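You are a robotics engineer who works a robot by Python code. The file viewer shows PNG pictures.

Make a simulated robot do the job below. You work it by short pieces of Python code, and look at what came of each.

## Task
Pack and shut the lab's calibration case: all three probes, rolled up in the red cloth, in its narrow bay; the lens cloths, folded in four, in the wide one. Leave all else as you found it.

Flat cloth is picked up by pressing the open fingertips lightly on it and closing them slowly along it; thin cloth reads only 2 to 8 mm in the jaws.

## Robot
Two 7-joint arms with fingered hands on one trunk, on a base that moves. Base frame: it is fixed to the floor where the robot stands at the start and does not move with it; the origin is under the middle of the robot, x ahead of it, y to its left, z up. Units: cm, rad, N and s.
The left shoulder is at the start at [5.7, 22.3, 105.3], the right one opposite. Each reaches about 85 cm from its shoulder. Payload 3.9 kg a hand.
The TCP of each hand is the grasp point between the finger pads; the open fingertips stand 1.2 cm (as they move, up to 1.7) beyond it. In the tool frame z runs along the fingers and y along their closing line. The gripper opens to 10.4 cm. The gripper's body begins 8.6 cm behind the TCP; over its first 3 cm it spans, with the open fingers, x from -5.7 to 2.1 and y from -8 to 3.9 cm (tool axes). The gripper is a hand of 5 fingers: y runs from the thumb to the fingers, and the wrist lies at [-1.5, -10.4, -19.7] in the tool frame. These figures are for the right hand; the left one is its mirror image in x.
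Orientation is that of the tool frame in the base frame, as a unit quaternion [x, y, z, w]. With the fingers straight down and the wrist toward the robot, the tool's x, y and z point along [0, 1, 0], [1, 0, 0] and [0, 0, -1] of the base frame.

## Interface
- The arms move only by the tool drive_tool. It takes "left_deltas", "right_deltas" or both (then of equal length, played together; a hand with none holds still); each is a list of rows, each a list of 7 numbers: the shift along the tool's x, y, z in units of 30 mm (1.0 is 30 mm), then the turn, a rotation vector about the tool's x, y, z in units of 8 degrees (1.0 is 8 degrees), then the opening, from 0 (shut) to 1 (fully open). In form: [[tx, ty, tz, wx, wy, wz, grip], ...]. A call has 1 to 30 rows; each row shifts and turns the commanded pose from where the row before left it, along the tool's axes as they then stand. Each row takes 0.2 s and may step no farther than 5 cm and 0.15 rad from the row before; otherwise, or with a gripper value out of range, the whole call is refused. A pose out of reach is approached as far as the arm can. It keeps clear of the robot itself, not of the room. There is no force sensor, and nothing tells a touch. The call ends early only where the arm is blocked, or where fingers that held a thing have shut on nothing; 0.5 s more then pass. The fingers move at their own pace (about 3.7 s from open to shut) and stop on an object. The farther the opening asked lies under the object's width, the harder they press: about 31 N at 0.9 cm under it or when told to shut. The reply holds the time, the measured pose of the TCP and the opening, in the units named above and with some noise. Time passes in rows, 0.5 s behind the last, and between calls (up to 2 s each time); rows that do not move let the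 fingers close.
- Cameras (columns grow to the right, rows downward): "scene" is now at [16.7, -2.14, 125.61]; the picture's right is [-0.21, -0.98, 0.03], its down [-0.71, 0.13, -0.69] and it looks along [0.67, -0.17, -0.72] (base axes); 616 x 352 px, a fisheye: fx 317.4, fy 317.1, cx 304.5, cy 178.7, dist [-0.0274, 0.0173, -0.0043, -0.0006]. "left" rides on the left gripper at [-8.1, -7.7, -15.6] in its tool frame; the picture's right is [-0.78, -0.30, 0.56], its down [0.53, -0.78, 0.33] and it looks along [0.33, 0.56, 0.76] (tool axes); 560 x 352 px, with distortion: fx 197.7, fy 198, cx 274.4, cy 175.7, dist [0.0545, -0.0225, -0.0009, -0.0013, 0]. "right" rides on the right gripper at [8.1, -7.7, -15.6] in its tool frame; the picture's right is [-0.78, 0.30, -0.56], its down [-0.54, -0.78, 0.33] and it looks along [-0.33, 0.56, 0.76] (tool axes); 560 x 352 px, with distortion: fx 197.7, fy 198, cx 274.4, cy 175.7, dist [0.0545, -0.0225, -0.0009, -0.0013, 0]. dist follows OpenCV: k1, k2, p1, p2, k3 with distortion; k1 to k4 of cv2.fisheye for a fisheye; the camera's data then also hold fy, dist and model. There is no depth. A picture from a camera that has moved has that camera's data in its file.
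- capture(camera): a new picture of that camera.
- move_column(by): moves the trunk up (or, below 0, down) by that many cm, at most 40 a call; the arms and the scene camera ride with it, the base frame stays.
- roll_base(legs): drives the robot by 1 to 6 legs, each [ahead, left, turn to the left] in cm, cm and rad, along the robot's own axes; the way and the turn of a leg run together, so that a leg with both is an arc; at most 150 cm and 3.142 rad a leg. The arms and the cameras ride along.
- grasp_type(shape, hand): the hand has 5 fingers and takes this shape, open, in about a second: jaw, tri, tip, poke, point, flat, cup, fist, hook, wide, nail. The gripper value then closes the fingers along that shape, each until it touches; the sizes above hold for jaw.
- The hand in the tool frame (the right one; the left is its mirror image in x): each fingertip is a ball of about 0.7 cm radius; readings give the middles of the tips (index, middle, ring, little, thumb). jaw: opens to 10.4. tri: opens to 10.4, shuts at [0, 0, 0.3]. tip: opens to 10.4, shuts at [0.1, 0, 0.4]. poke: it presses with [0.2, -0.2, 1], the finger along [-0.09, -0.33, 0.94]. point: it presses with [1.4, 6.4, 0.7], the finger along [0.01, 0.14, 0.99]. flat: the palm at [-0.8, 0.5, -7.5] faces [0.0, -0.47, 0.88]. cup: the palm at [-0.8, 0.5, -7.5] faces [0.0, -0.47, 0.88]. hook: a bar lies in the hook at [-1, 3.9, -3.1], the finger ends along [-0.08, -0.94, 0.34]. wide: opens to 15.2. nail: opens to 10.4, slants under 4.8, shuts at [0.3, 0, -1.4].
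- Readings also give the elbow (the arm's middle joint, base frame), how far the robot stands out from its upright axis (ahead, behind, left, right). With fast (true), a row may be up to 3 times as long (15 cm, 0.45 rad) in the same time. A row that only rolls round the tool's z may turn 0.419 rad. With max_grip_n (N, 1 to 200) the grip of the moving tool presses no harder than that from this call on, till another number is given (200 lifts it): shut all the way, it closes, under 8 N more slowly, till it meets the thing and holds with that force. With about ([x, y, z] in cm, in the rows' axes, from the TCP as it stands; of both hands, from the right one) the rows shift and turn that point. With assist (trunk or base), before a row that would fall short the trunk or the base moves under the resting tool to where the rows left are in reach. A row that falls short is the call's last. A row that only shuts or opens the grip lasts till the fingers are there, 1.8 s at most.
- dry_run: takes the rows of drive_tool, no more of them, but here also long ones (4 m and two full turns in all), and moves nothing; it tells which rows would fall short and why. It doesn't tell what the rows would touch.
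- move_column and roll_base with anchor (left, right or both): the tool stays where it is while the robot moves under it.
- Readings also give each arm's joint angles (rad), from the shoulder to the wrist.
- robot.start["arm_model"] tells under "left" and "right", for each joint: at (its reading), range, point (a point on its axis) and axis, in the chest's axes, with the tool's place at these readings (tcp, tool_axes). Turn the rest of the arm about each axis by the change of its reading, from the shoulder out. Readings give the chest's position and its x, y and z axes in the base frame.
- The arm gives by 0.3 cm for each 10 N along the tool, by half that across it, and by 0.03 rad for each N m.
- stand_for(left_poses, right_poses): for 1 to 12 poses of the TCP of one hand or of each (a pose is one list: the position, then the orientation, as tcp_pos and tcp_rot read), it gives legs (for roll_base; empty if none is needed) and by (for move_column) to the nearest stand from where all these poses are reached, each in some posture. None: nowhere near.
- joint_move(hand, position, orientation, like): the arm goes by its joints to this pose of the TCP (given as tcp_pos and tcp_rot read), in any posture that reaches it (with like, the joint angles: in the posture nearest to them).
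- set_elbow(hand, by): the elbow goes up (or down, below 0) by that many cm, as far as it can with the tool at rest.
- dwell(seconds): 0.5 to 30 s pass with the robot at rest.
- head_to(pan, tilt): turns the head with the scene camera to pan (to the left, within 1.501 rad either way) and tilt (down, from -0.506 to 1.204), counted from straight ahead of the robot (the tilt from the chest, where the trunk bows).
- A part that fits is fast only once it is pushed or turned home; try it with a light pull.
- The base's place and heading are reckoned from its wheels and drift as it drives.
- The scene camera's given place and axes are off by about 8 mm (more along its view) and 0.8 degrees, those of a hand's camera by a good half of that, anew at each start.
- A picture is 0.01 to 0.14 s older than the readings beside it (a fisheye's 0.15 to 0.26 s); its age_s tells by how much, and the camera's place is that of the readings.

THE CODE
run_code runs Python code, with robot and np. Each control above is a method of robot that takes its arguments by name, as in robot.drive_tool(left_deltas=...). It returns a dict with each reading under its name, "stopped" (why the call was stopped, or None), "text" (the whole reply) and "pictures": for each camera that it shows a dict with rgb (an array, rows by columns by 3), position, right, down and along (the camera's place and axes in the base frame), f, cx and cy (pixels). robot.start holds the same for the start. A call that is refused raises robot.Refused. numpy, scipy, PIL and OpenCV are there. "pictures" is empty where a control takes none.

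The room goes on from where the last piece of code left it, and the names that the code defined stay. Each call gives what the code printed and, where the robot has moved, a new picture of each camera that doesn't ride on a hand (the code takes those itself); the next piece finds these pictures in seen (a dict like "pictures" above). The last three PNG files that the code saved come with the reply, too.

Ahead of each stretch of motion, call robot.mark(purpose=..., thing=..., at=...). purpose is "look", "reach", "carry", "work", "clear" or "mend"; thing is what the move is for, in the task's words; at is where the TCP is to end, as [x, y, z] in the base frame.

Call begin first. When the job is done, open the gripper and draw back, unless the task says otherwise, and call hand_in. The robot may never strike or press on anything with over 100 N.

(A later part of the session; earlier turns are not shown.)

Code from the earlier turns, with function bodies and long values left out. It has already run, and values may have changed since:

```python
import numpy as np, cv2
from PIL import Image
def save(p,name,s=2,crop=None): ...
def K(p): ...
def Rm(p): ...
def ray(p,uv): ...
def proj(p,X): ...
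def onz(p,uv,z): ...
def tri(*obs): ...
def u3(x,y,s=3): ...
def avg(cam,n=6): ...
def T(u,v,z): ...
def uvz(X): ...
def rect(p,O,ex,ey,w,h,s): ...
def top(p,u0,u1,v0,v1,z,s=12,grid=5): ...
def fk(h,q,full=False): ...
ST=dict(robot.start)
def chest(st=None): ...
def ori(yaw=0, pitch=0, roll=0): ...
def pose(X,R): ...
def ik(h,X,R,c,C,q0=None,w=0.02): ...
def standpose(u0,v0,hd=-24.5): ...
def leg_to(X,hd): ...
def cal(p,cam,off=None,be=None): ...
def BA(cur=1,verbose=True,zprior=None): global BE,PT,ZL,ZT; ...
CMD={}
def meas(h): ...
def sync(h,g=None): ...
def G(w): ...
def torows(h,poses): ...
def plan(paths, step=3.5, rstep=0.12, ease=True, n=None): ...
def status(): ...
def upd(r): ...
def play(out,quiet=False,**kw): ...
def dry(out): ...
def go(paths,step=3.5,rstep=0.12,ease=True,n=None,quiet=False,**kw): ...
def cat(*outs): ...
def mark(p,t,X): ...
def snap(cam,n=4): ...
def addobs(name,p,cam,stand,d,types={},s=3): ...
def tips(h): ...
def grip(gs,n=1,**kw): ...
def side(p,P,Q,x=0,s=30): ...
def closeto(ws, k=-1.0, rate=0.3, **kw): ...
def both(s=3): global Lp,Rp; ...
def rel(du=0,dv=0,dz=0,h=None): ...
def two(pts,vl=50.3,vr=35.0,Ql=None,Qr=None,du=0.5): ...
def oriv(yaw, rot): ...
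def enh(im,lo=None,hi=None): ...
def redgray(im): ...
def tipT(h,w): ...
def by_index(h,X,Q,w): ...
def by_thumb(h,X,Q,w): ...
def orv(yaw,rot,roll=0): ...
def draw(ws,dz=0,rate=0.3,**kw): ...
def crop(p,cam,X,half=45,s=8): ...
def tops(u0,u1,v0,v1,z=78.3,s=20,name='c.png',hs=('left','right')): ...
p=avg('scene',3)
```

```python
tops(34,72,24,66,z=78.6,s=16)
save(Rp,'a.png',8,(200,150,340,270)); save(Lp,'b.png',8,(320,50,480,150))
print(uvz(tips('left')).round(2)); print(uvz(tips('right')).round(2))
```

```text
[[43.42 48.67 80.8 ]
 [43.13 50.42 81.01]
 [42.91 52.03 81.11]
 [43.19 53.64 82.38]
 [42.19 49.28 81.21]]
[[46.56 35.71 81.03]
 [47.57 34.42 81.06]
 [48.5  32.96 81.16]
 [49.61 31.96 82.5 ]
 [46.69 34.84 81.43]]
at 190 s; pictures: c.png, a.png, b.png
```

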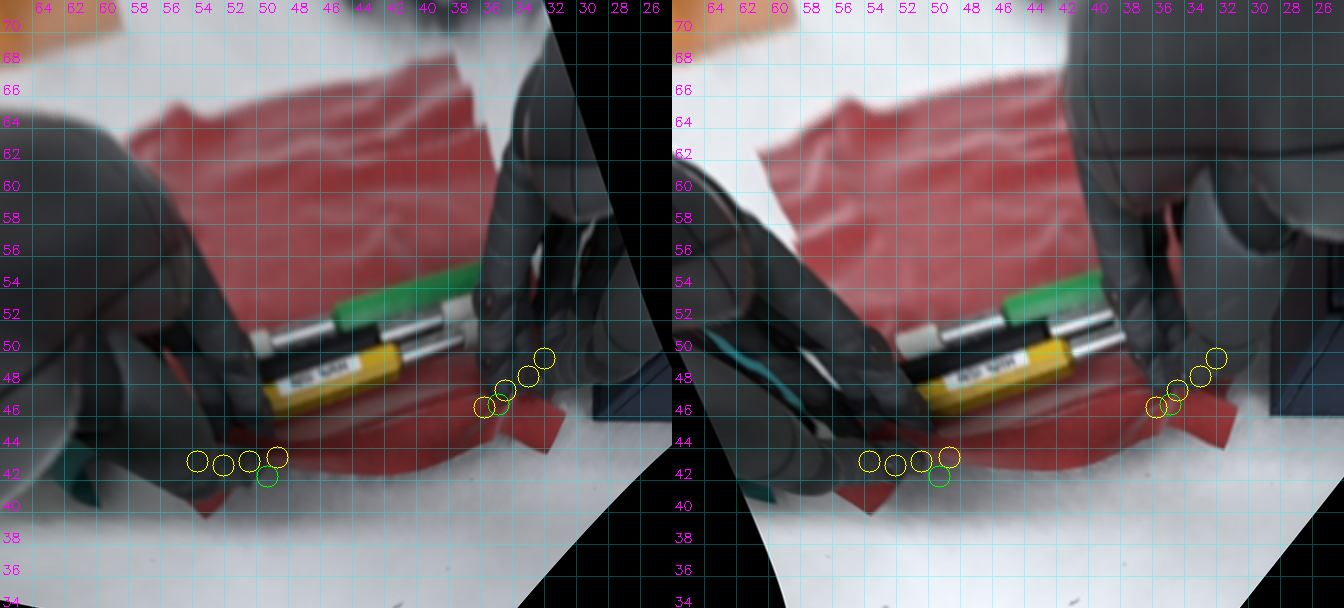

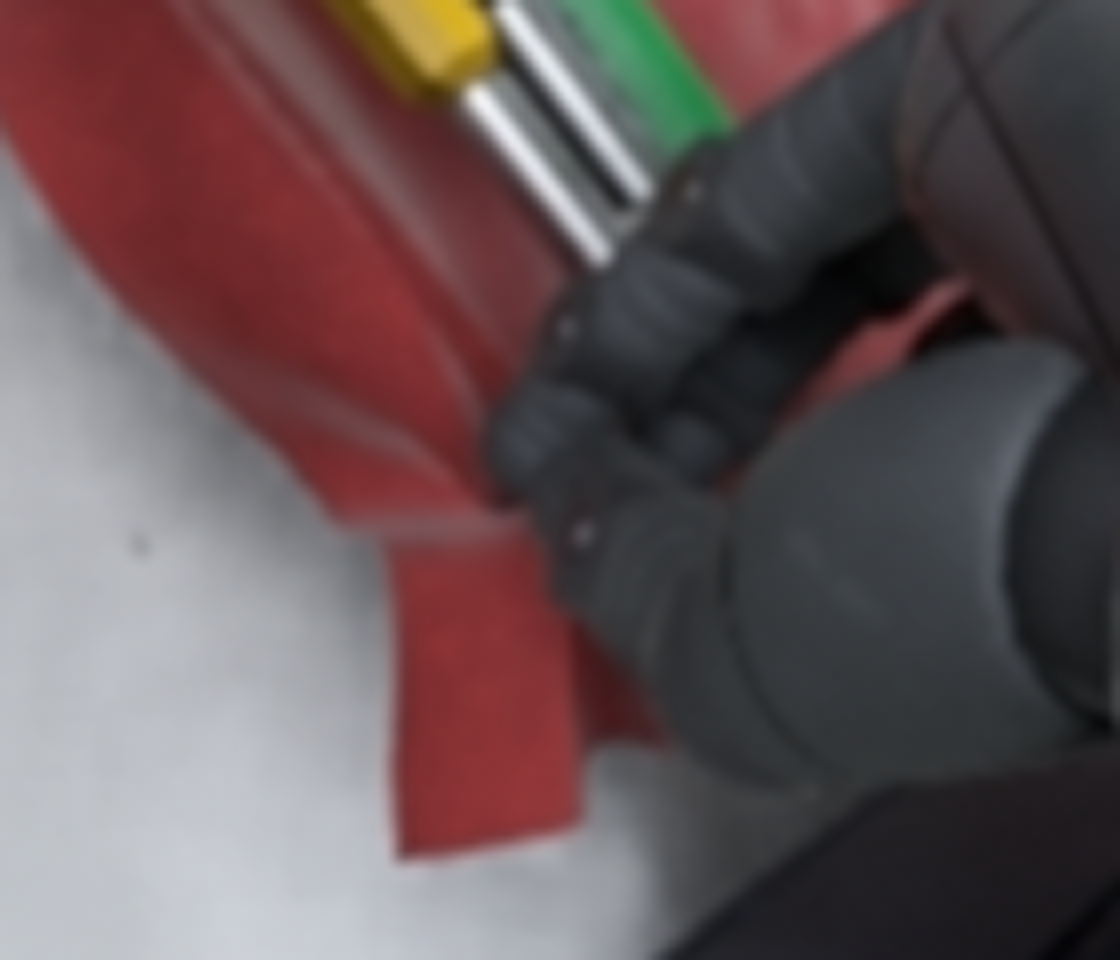

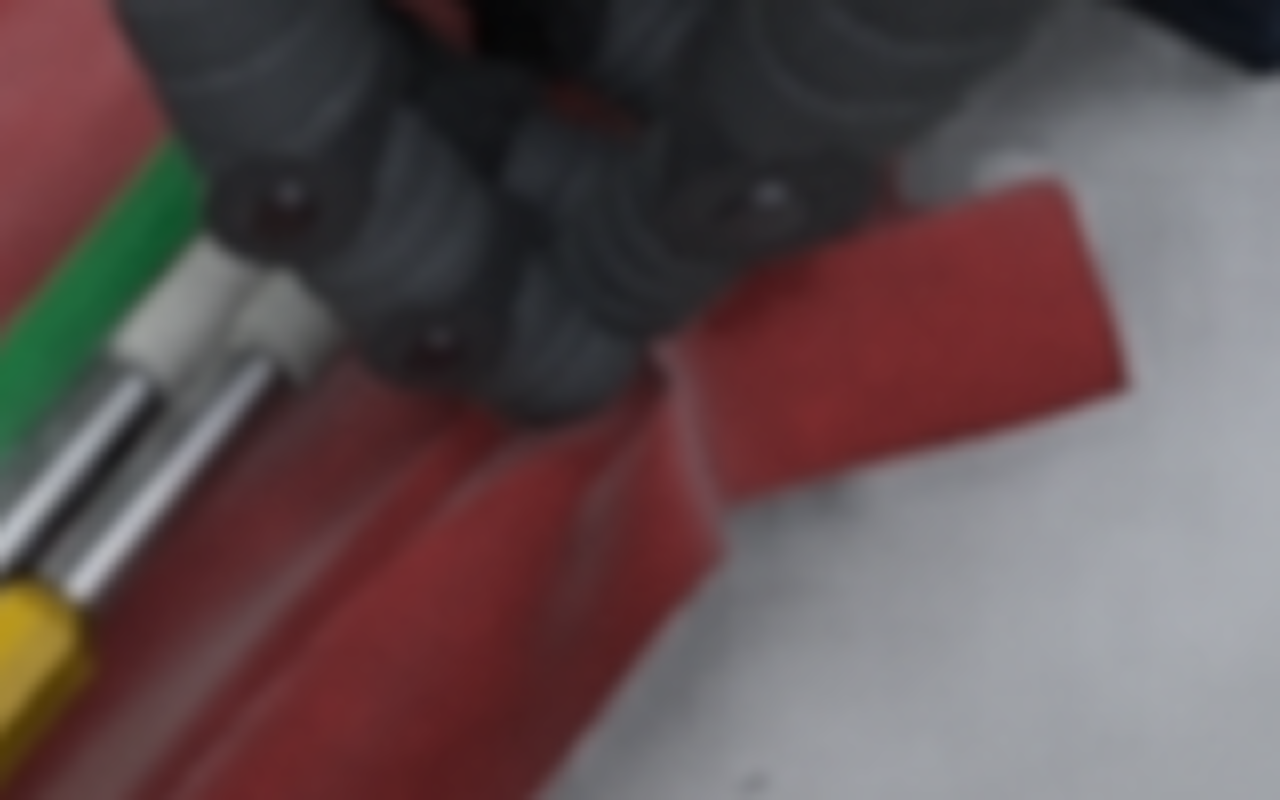

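```python
a=np.radians(20); nn=np.array([np.cos(a),np.sin(a)]); tt=np.array([-np.sin(a),np.cos(a)]); Y0=np.array([49,43.3])
def ST_(s,t,z): 
    p=Y0+nn*s+tt*t; return T(p[0],p[1],z)
def st_(X):
    q=uvz(X); d=q[...,:2]-Y0; return np.stack([d@nn,d@tt,q[...,2]],-1)
sl=st_(CMD['left'][0]); sr=st_(CMD['right'][0]); print(sl,sr)
tl,tr=sl[1],sr[1]
P={'left':[(ST_(-3.2,tl,83.2),None,None),(ST_(-0.6,tl,84.3),None,None),(ST_(2.2,tl,83.7),None,None),(ST_(4.2,tl,82.0),None,None)],
   'right':[(ST_(-3.7,tr,82.8),None,None),(ST_(-1.0,tr,83.6),None,None),(ST_(1.6,tr,83.2),None,None),(ST_(3.4,tr,82.0),None,None)]}
out=plan(P,step=1.2); o=dry(out)
```

```text
[-3.97  7.94 81.27] [-5.15 -6.96 81.22]
DRY 11 every row is in reach
left fingertips at the last pose, as now bent (base frame): [[67.9, 25.7, 81.6], [68.3, 27.4, 81.8], [68.8, 28.9, 82.0], [69.6, 30.3, 83.2], [66.9, 26.8, 82.0]]
right fingertips at the last pose, as now bent (base frame): [[65.6, 12.6, 81.8], [66.1, 10.9, 81.8], [66.3, 9.2, 82.0], [66.9, 7.9, 83.3], [65.4, 11.8, 82.3]]
at 190 s; pictures: scene
```

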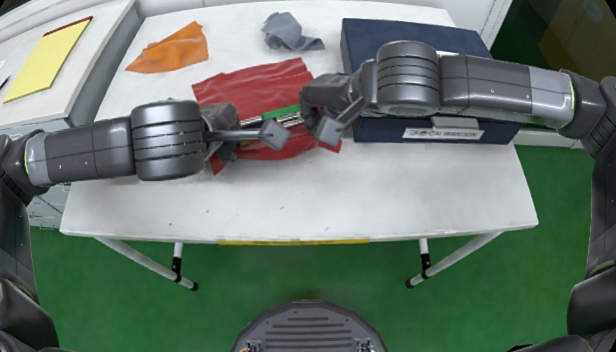

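```python
mark('work','roll the red cloth over the probes',ST_(3.4,tr,82.0))
play(out)
both(); tops(36,72,26,66,z=79.5,s=16)
```

```text
left at [50.07 52.2  81.88] err [-0.16  0.01 -0.12] rot [ 0.1  0.  -0.2] w 0.51 q [ 1.46  0.81 -1.37  2.13  0.78 -1.49  1.3 ] elb [29. 82. 99.]
right at [54.48 37.83 82.05] err [-0.1  -0.09  0.05] rot [0.1 0.  0.2] w 0.34 q [ 1.71  0.49 -1.65  1.74 -2.02  0.91 -2.47] elb [ 35.   1. 104.]
chest [  2.01  37.99 105.82] clock 192.2
at 192 s; pictures: scene, a.png, b.png, c.png
```

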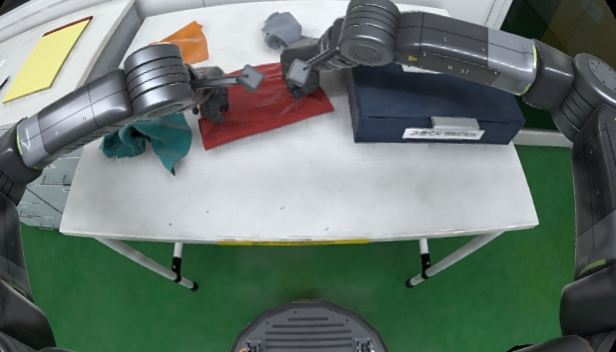

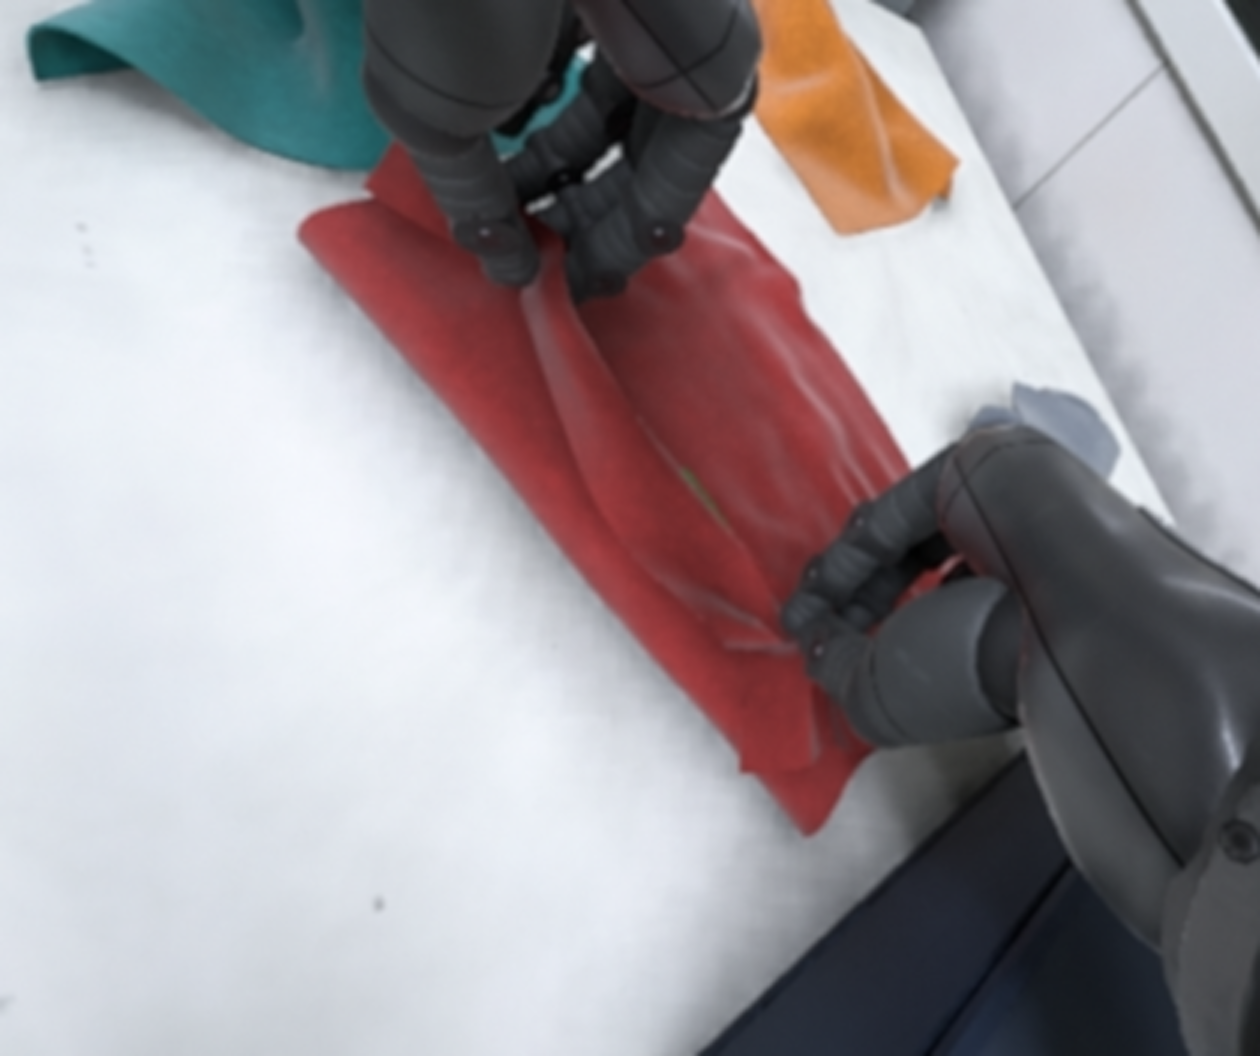

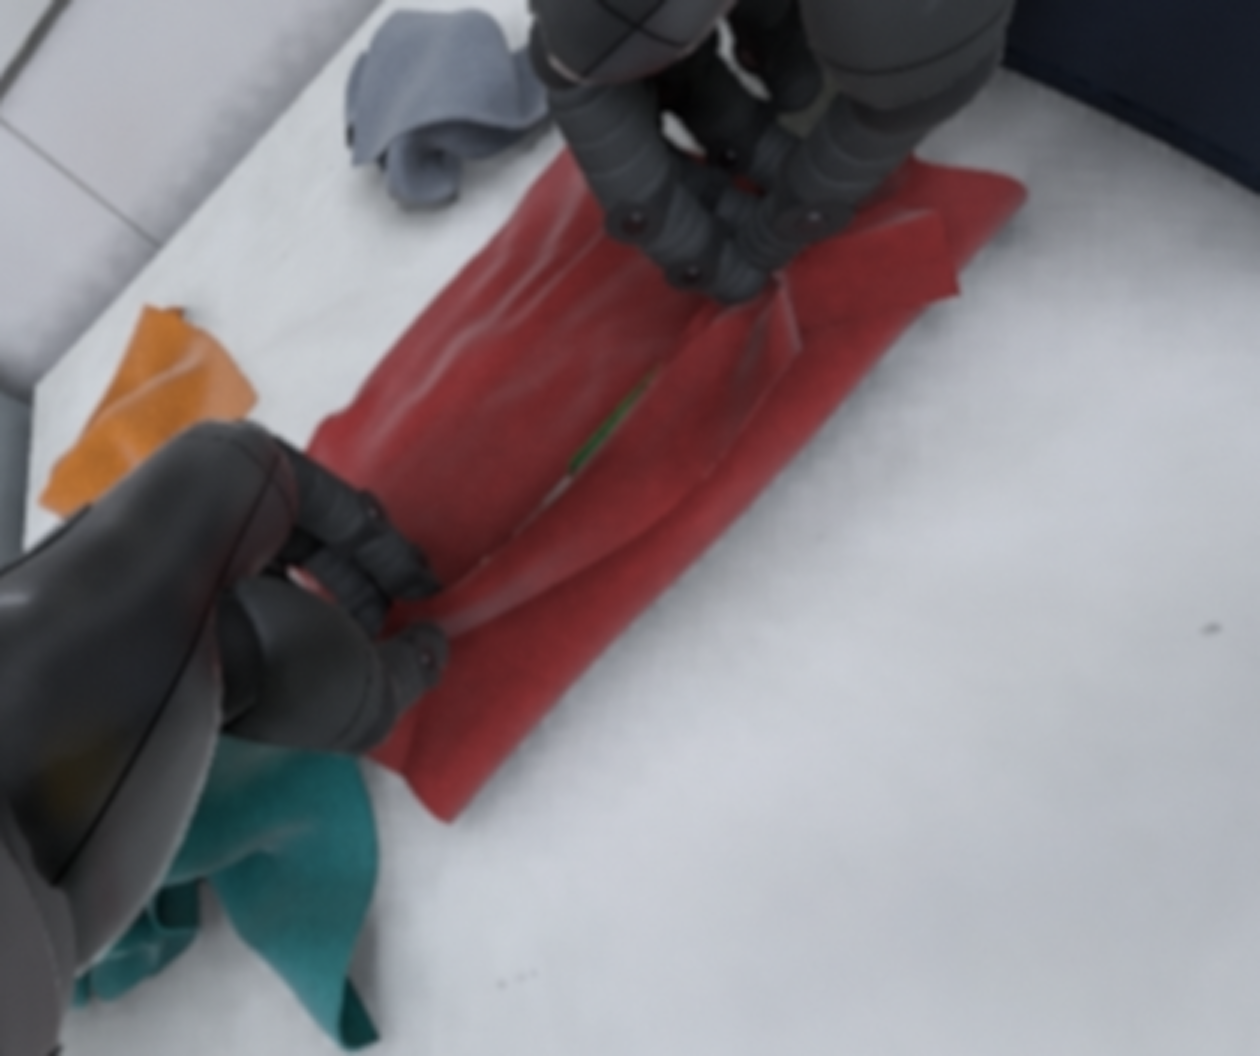

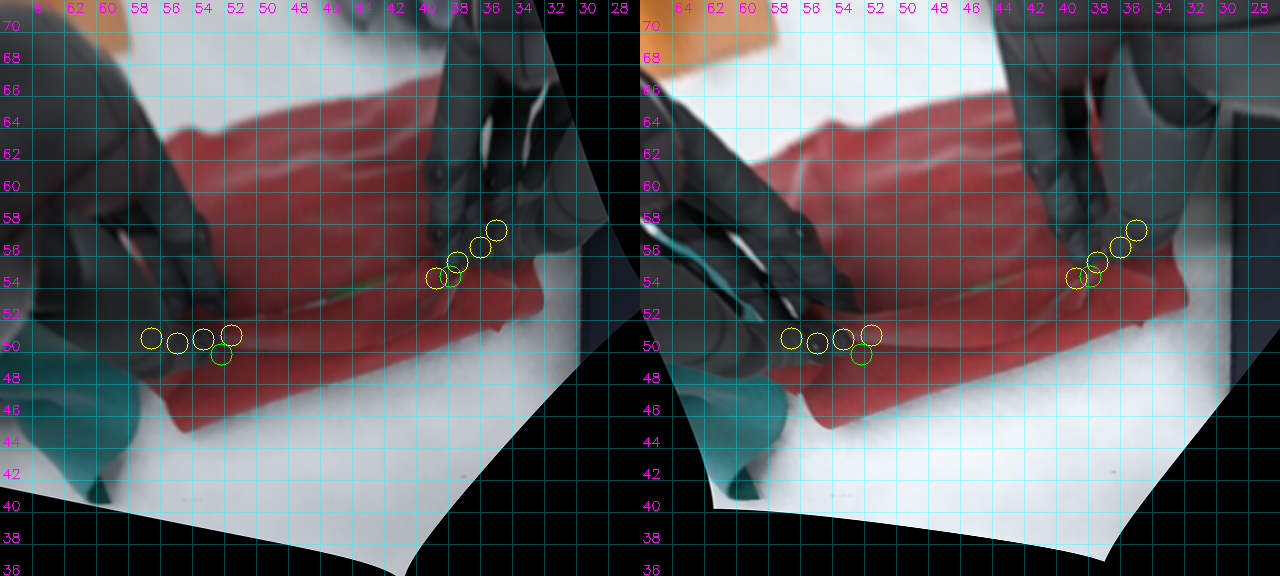

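```python
go({'left':[(ST_(4.8,tl,81.65),None,None)],'right':[(ST_(4.0,tr,81.65),None,None)]},n=2,quiet=True)
mark('clear','red cloth',ST_(4.4,tr,81.7))
closeto({'left':2.0,'right':2.0},k=-1,rate=0.5)
mark('reach','far edge of the red cloth',ST_(12,-8,85))
P={'left':[(ST_(7.0,tl,83.0),None,G(3.2)),(ST_(11.5,8.3,85.5),None,G(4.8))],
   'right':[(ST_(6.3,tr-0.2,83.0),None,G(3.2)),(ST_(11.5,-8.0,85.5),ori(37,2),G(4.8))]}
out=plan(P,step=1.5); play(out)
both(); tops(40,76,26,66,z=78.4,s=16)
```

```text
left at [51.63 52.4  81.55] err [-0.17 -0.   -0.1 ] rot [ 0.2 -0.  -0.2] w 1.87 q [ 1.46  0.8  -1.37  2.07  0.77 -1.46  1.26] elb [30. 82. 99.]
right at [55.76 38.62 81.74] err [-0.13 -0.16  0.09] rot [0.1 0.  0.2] w 1.87 q [ 1.7   0.46 -1.65  1.67 -2.    0.9  -2.5 ] elb [ 36.   3. 104.]
chest [  2.01  37.98 105.82] clock 194.3
left at [56.81 55.04 85.41] err [-0.16  0.   -0.09] rot [ 0.1  0.  -0.2] w 4.71 q [ 1.55  0.8  -1.33  1.89  0.9  -1.4   1.09] elb [ 30.  82. 101.]
right at [62.46 39.6  85.62] err [-0.08 -0.12  0.12] rot [-0.1 -0.2  0.2] w 4.65 q [ 1.75  0.33 -1.6   1.37 -1.86  0.93 -2.65] elb [ 37.   7. 106.]
chest [  2.05  38.01 105.82] clock 196.3
at 196 s; pictures: scene, a.png, b.png, c.png
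```

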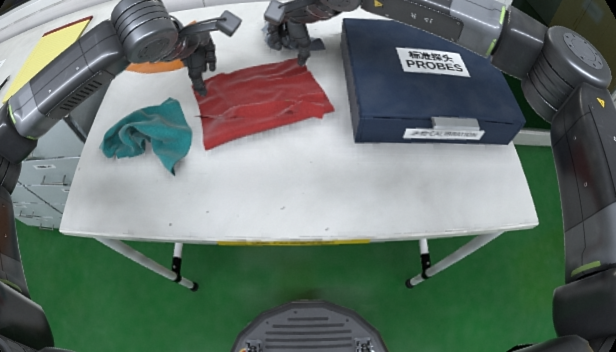

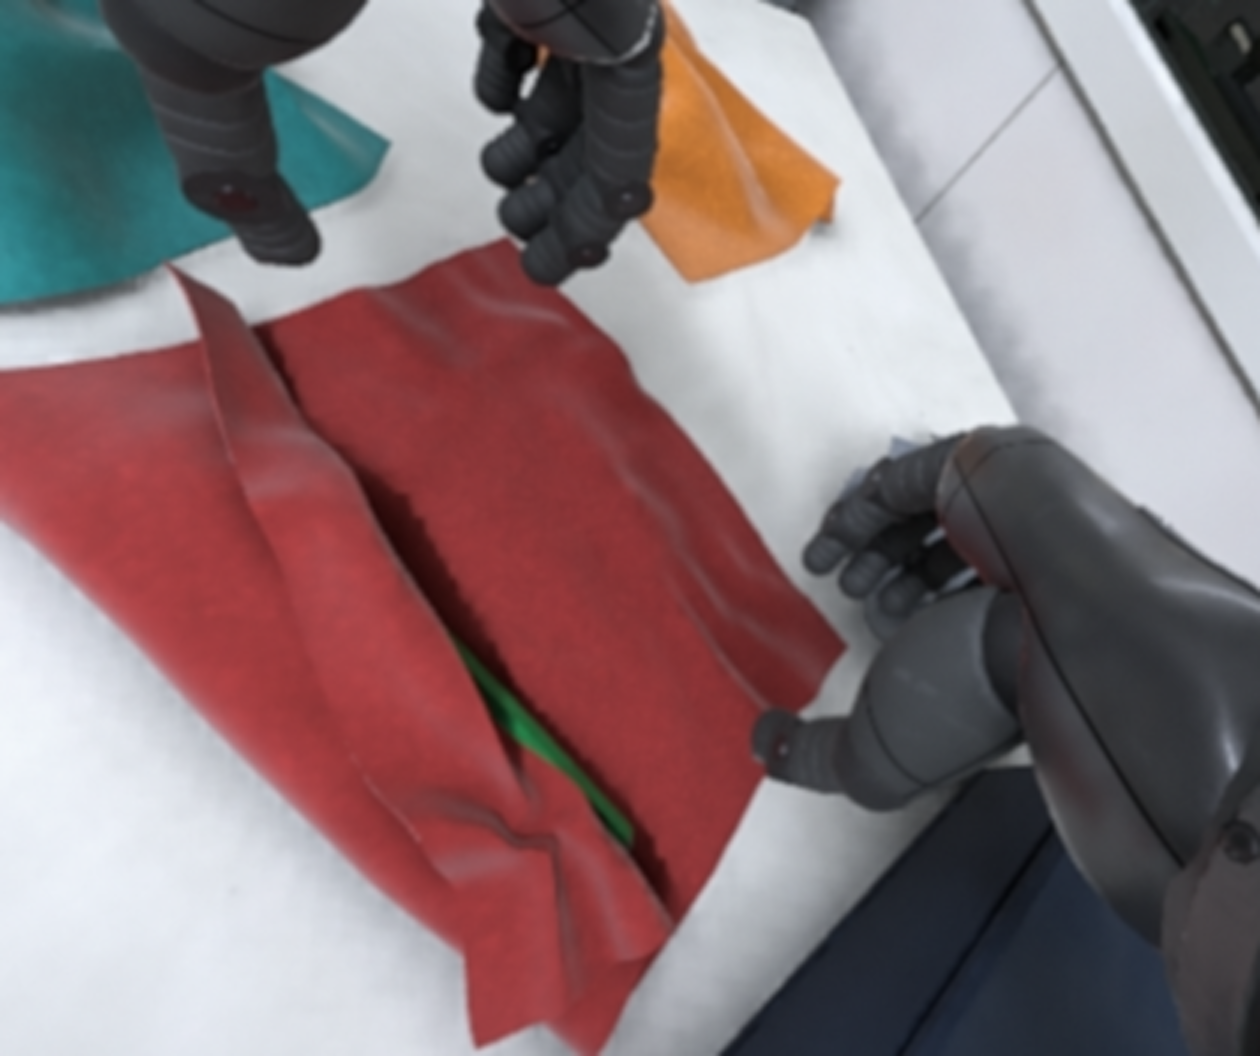

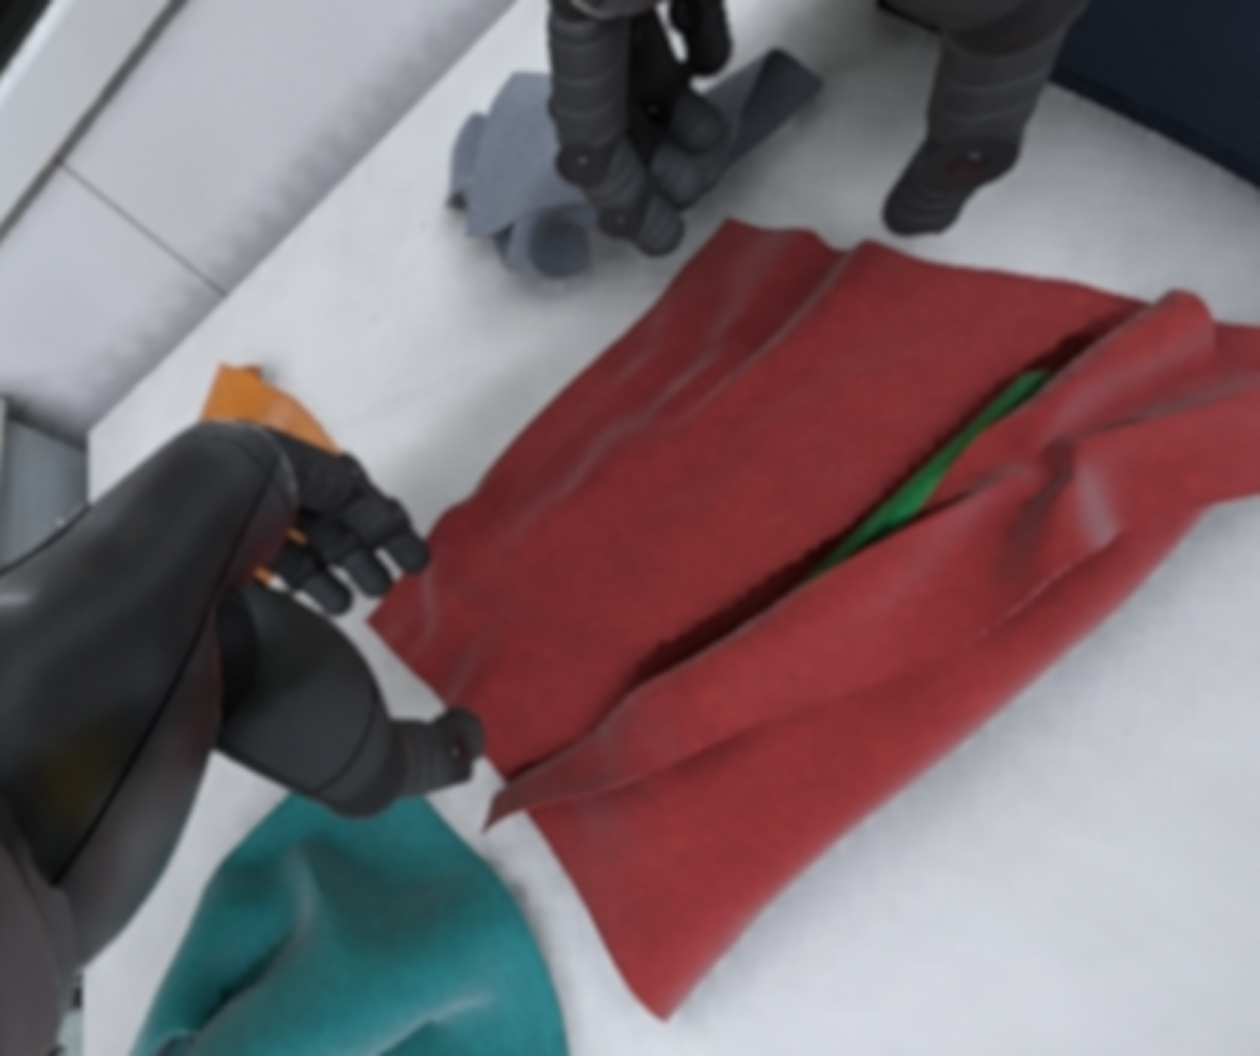

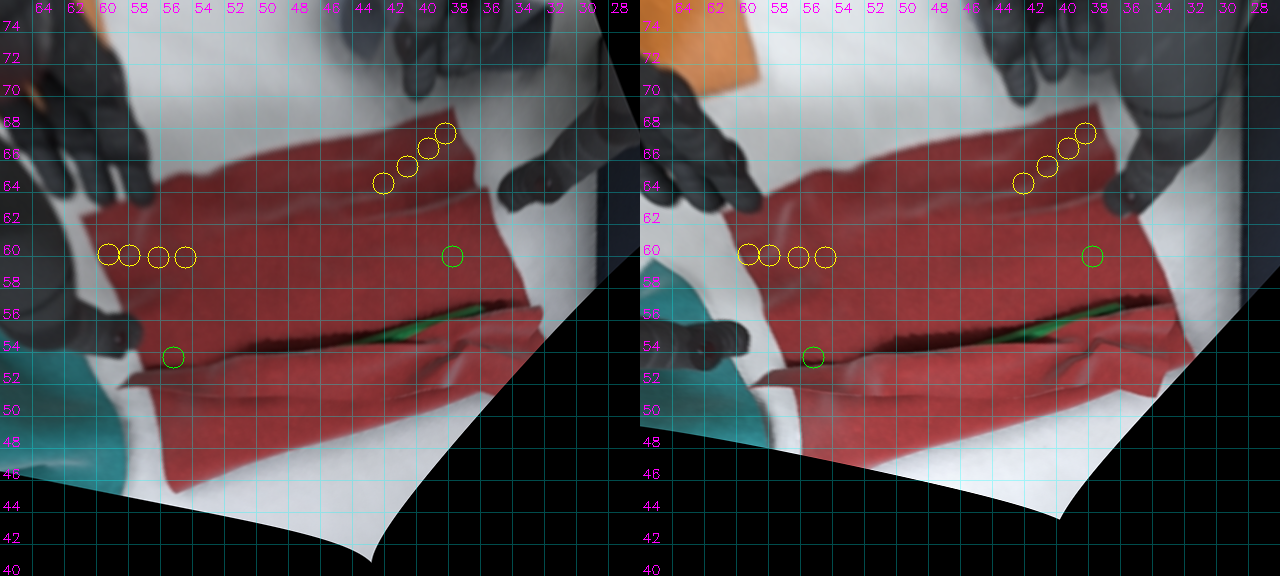

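```python
Rp=avg('right',10); Lp=avg('left',10); Sp=avg('scene',10)
save(Sp,'c.png',8,(185,55,345,160))
def enh(p,crop,s,lo=None,hi=None):
    im=p['rgb'][crop[1]:crop[3],crop[0]:crop[2]].astype(float); g=im[...,0]*0.6+im[...,1]*0.6
    lo=np.percentile(g,2) if lo is None else lo; hi=np.percentile(g[(im[...,0]>im[...,1]*1.3)],99.5) if hi is None else hi
    g=np.clip((g-lo)/(hi-lo),0,1)*255
    return cv2.resize(g.astype(np.uint8),None,fx=s,fy=s,interpolation=cv2.INTER_CUBIC)
Image.fromarray(enh(Rp,(0,70,290,352),4)).save('a.png'); Image.fromarray(enh(Lp,(260,60,560,352),4)).save('b.png')
```

```text
at 196 s; pictures: c.png, a.png, b.png
```

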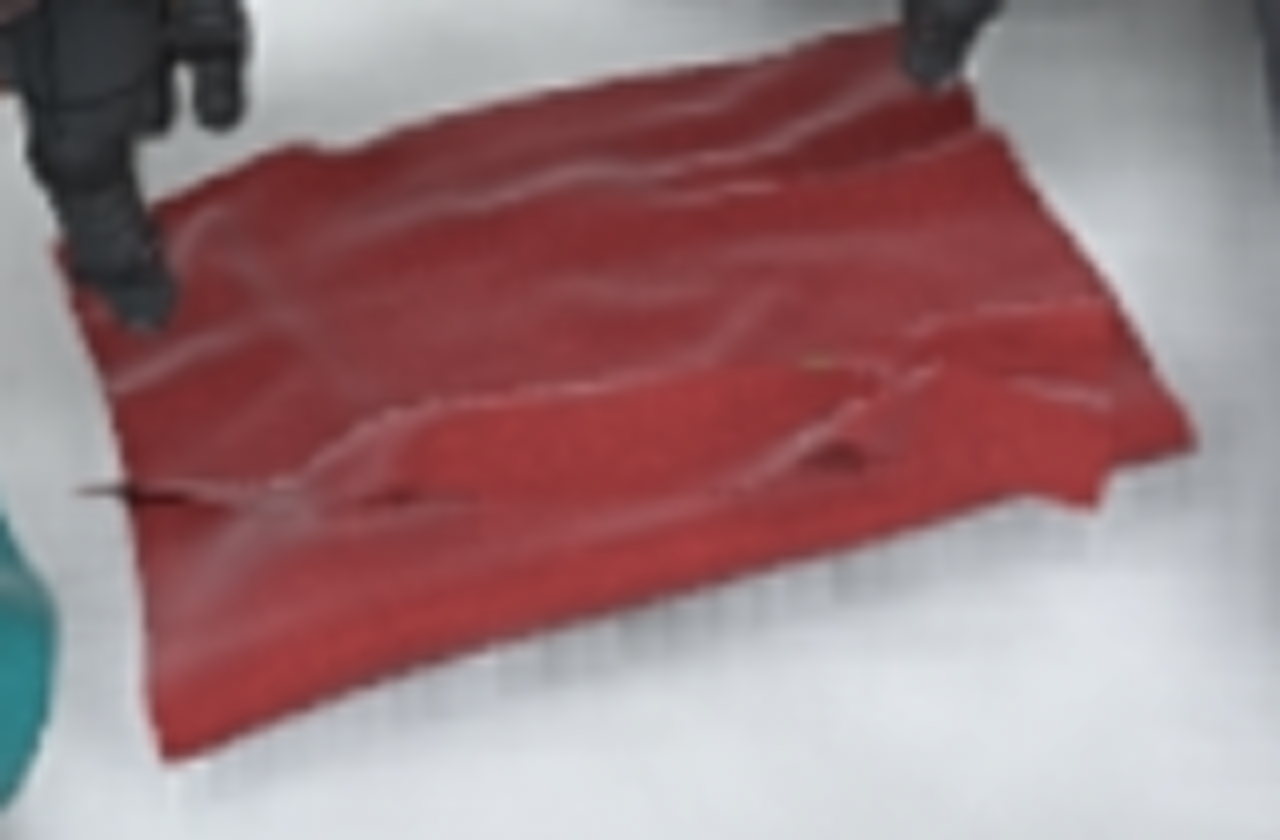

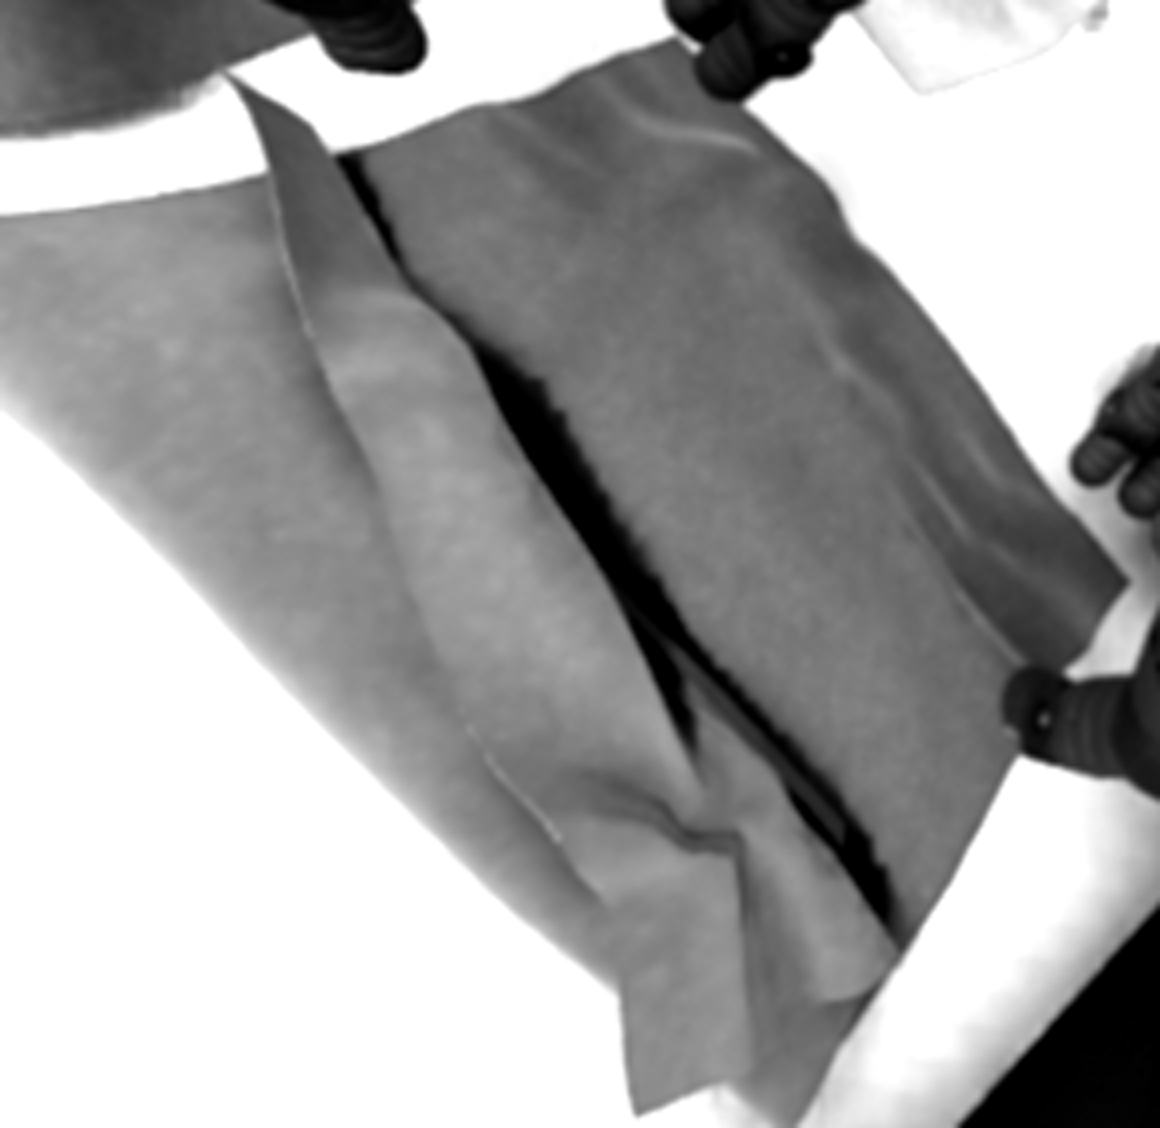

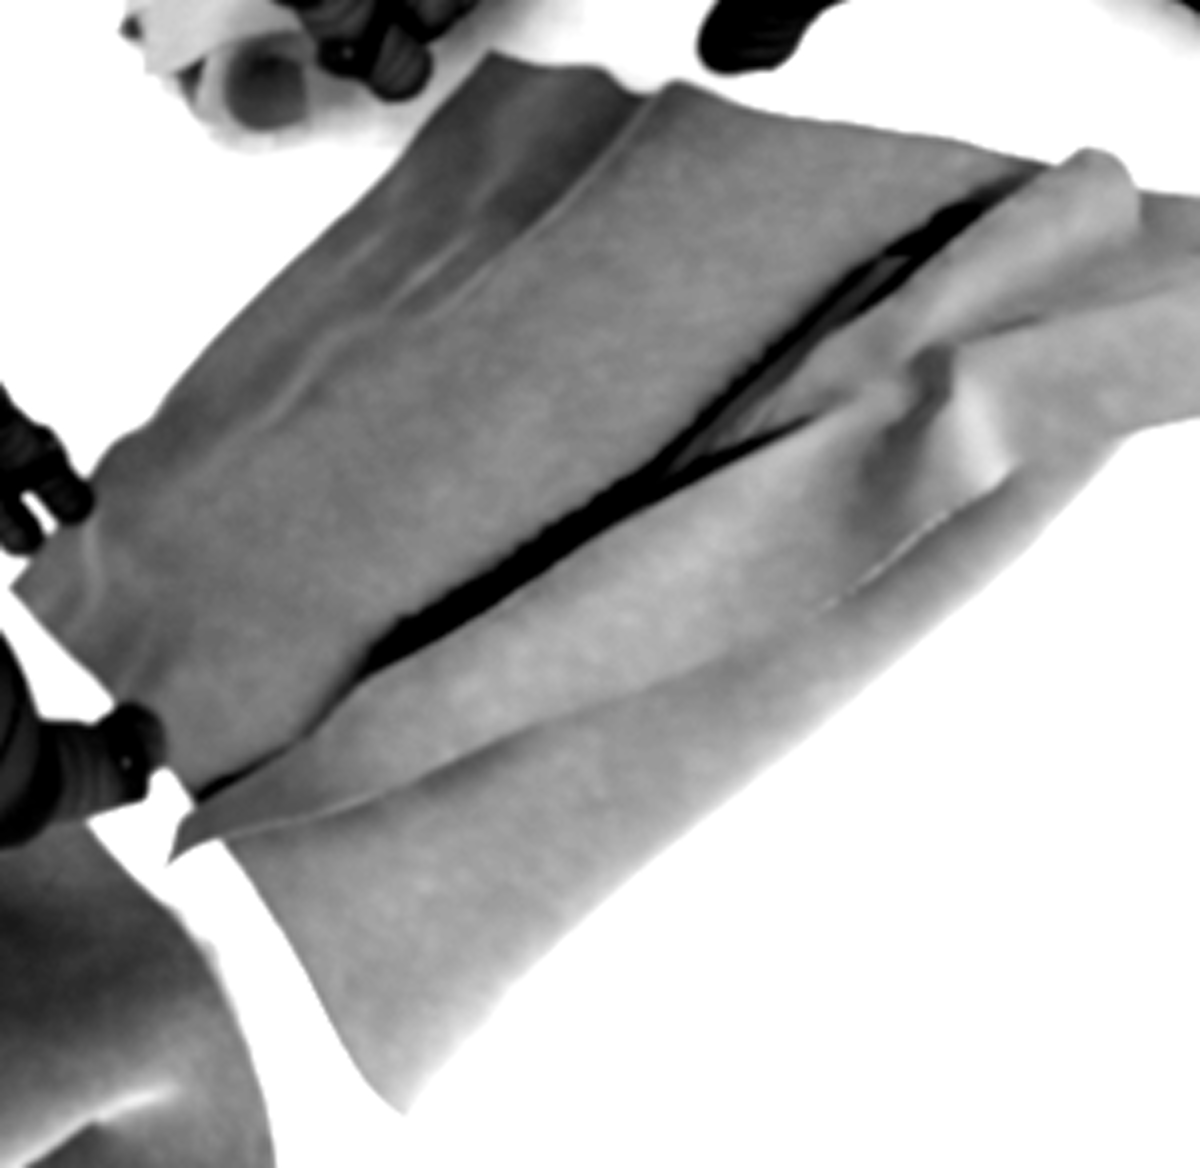

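```python
cR,cL,cS=cal(Rp,'right'),cal(Lp,'left'),cal(Sp,'scene')
fR=lambda x,y:(u3(x,y,4)[0],u3(x,y,4)[1]+70)
fL=lambda x,y:(u3(x,y,4)[0]+260,u3(x,y,4)[1]+60)
fS=lambda x,y:(u3(x,y,8)[0]+185,u3(x,y,8)[1]+55)
def tr3(name,r=None,l=None,s=None):
    obs=[(c,f(*q)) for c,f,q in((cR,fR,r),(cL,fL,l),(cS,fS,s)) if q is not None]
    X,e=tri(*obs); print(name,'uvz',uvz(X).round(2),'stz',st_(X).round(2),e); return X
tr3('hem L corner',(225,70),(168,865),(75,490))
tr3('crease L',(312,122),(182,820))
tr3('hem R corner',(637,1115),None,(1097,510))
tr3('crease R',(750,1072),None,(1112,405))
tr3('pinch R',(738,845),(950,345),(940,365))
tr3('fold2 R',(900,955),(1095,150),(1110,300))
tr3('far R corner',(1130,580),(492,52))
tr3('far L corner',(680,38),(12,588),(55,240))
tr3('near L fold',None,(405,1113),(168,765))
tr3('near R fold',(795,1128),None,(1197,445))
tr3('ridge L kink',(470,345),(365,680),(385,410))
tr3('green end',(843,835),(908,258))
tr3('hem edge R',(560,840),(955,510))
tr3('hem edge R2',(468,725),(820,608),(730,488))
```

```text
hem L corner uvz [51.57 57.43 80.76] stz [ 7.24 12.4  80.76] [1.7, 1.6, 0.6]
crease L uvz [52.76 57.52 78.69] stz [ 8.39 12.07 78.69] [1.9, 1.5]
hem R corner uvz [51.21 33.96 78.76] stz [-1.12 -9.53 78.76] [0.6, 0.3]
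crease R uvz [53.04 33.6  80.3 ] stz [  0.47 -10.49  80.3 ] [0.1, 0.0]
pinch R uvz [54.28 37.56 80.35] stz [ 3.   -7.2  80.35] [2.0, 2.4, 0.5]
fold2 R uvz [56.27 33.43 80.38] stz [  3.46 -11.76  80.38] [2.9, 3.5, 0.1]
far R corner uvz [69.97 37.45 77.72] stz [ 17.71 -12.67  77.72] [0.9, 1.1]
far L corner uvz [62.73 60.99 78.21] stz [18.95 11.93 78.21] [1.3, 1.5, 0.6]
near L fold uvz [45.33 54.92 78.48] stz [ 0.53 12.18 78.48] [0.3, 0.1]
near R fold uvz [53.61 31.39 78.26] stz [  0.25 -12.77  78.26] [1.4, 0.7]
ridge L kink uvz [53.5  50.42 80.58] stz [ 6.66  5.15 80.58] [1.9, 2.5, 0.7]
green end uvz [56.71 36.11 78.85] stz [ 4.79 -9.4  78.85] [1.8, 2.1]
hem edge R uvz [51.57 39.63 80.22] stz [ 1.16 -4.33 80.22] [1.9, 2.0]
hem edge R2 uvz [50.99 42.37 80.19] stz [ 1.56 -1.55 80.19] [2.8, 1.7, 0.8]
at 196 s; pictures: none, as the robot has not moved
```

```python
Rr=CMD['right'][1]; tb=tips('right')[4]-meas('right')[0]; print(uvz(tb), st_(tips('right')).round(2), st_(tips('left')).round(2))
def thP(s,t,z): return ST_(s,t,z)-tb
P1={'right':[(thP(4.5,3,85.0),None,None),(thP(3.6,10.2,82.8),None,None),(thP(4.6,11.0,80.7),None,None)],
    'left':[(ST_(8.0,22,87),None,None),(ST_(7.5,29,87),None,None),(ST_(8.0,29.5,87),None,None)]}
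out=plan(P1,step=3); dry(out)
```

```text
[-2.52 -1.89 -0.42] [[ 14.14  -6.52  85.31]
 [ 14.65  -8.25  85.34]
 [ 15.24  -9.86  85.63]
 [ 15.76 -11.22  86.99]
 [  8.37  -9.    85.2 ]] [[14.07  6.68 85.1 ]
 [14.62  8.29 85.01]
 [15.33  9.94 85.44]
 [15.89 11.16 86.58]
 [ 8.46  9.56 85.07]]
DRY 10 every row is in reach
left fingertips at the last pose, as now bent (base frame): [[75.2, 46.1, 86.6], [75.9, 47.6, 86.6], [76.7, 49.1, 87.0], [77.4, 50.4, 88.2], [69.8, 49.3, 86.7]]
right fingertips at the last pose, as now bent (base frame): [[73.8, 31.5, 81.0], [74.2, 29.9, 81.0], [74.6, 28.2, 81.3], [75.0, 26.8, 82.6], [67.8, 29.6, 80.8]]
at 196 s; pictures: scene
```

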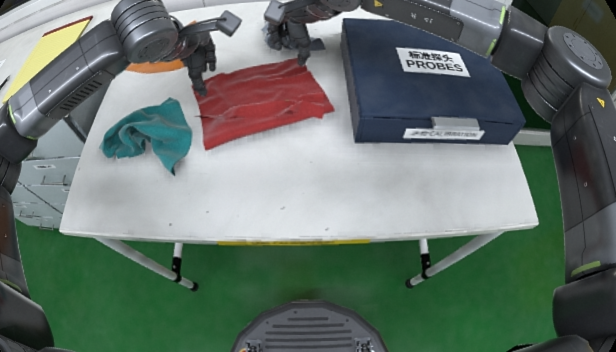

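```python
mark('work','tuck the hem of the red cloth over the probes',thP(7.6,5.5,80.3))
P1={'right':[(thP(4.5,3,85.0),None,None),(thP(3.8,10.0,82.8),None,None),(thP(4.8,10.8,80.4),None,None)],
    'left':[(ST_(9.0,21,87),None,None),(ST_(8.5,28.3,87),None,None),(ST_(9.0,29,87),None,None)]}
go(P1,step=3,quiet=True)
P2={'right':[(thP(7.2,10.6,80.1),None,None),(thP(8.4,9.0,80.0),None,None),(thP(7.7,5.5,80.3),None,None)],
    'left':[(ST_(10.5,28.8,87),None,None),(ST_(11.5,27.2,87),None,None),(ST_(11.5,23.7,87),None,None)]}
go(P2,step=1.2)
both(); Sp=avg('scene',6); save(Sp,'c.png',8,(185,55,345,160))
```

```text
left at [51.55 69.48 87.01] err [-0.15 -0.02  0.01] rot [ 0.2 -0.  -0.2] w 4.71 q [ 1.53  1.26 -1.27  2.05  1.08 -1.23  0.84] elb [ 18.  91. 103.]
right at [56.82 52.89 80.78] err [-0.05 -0.11  0.06] rot [ 0. -0.  0.] w 4.65 q [ 1.67  0.02 -1.63  1.32 -2.1   0.97 -2.33] elb [ 38.  16. 103.]
chest [  2.02  38.14 105.75] clock 201.6
at 202 s; pictures: scene, a.png, b.png, c.png
```

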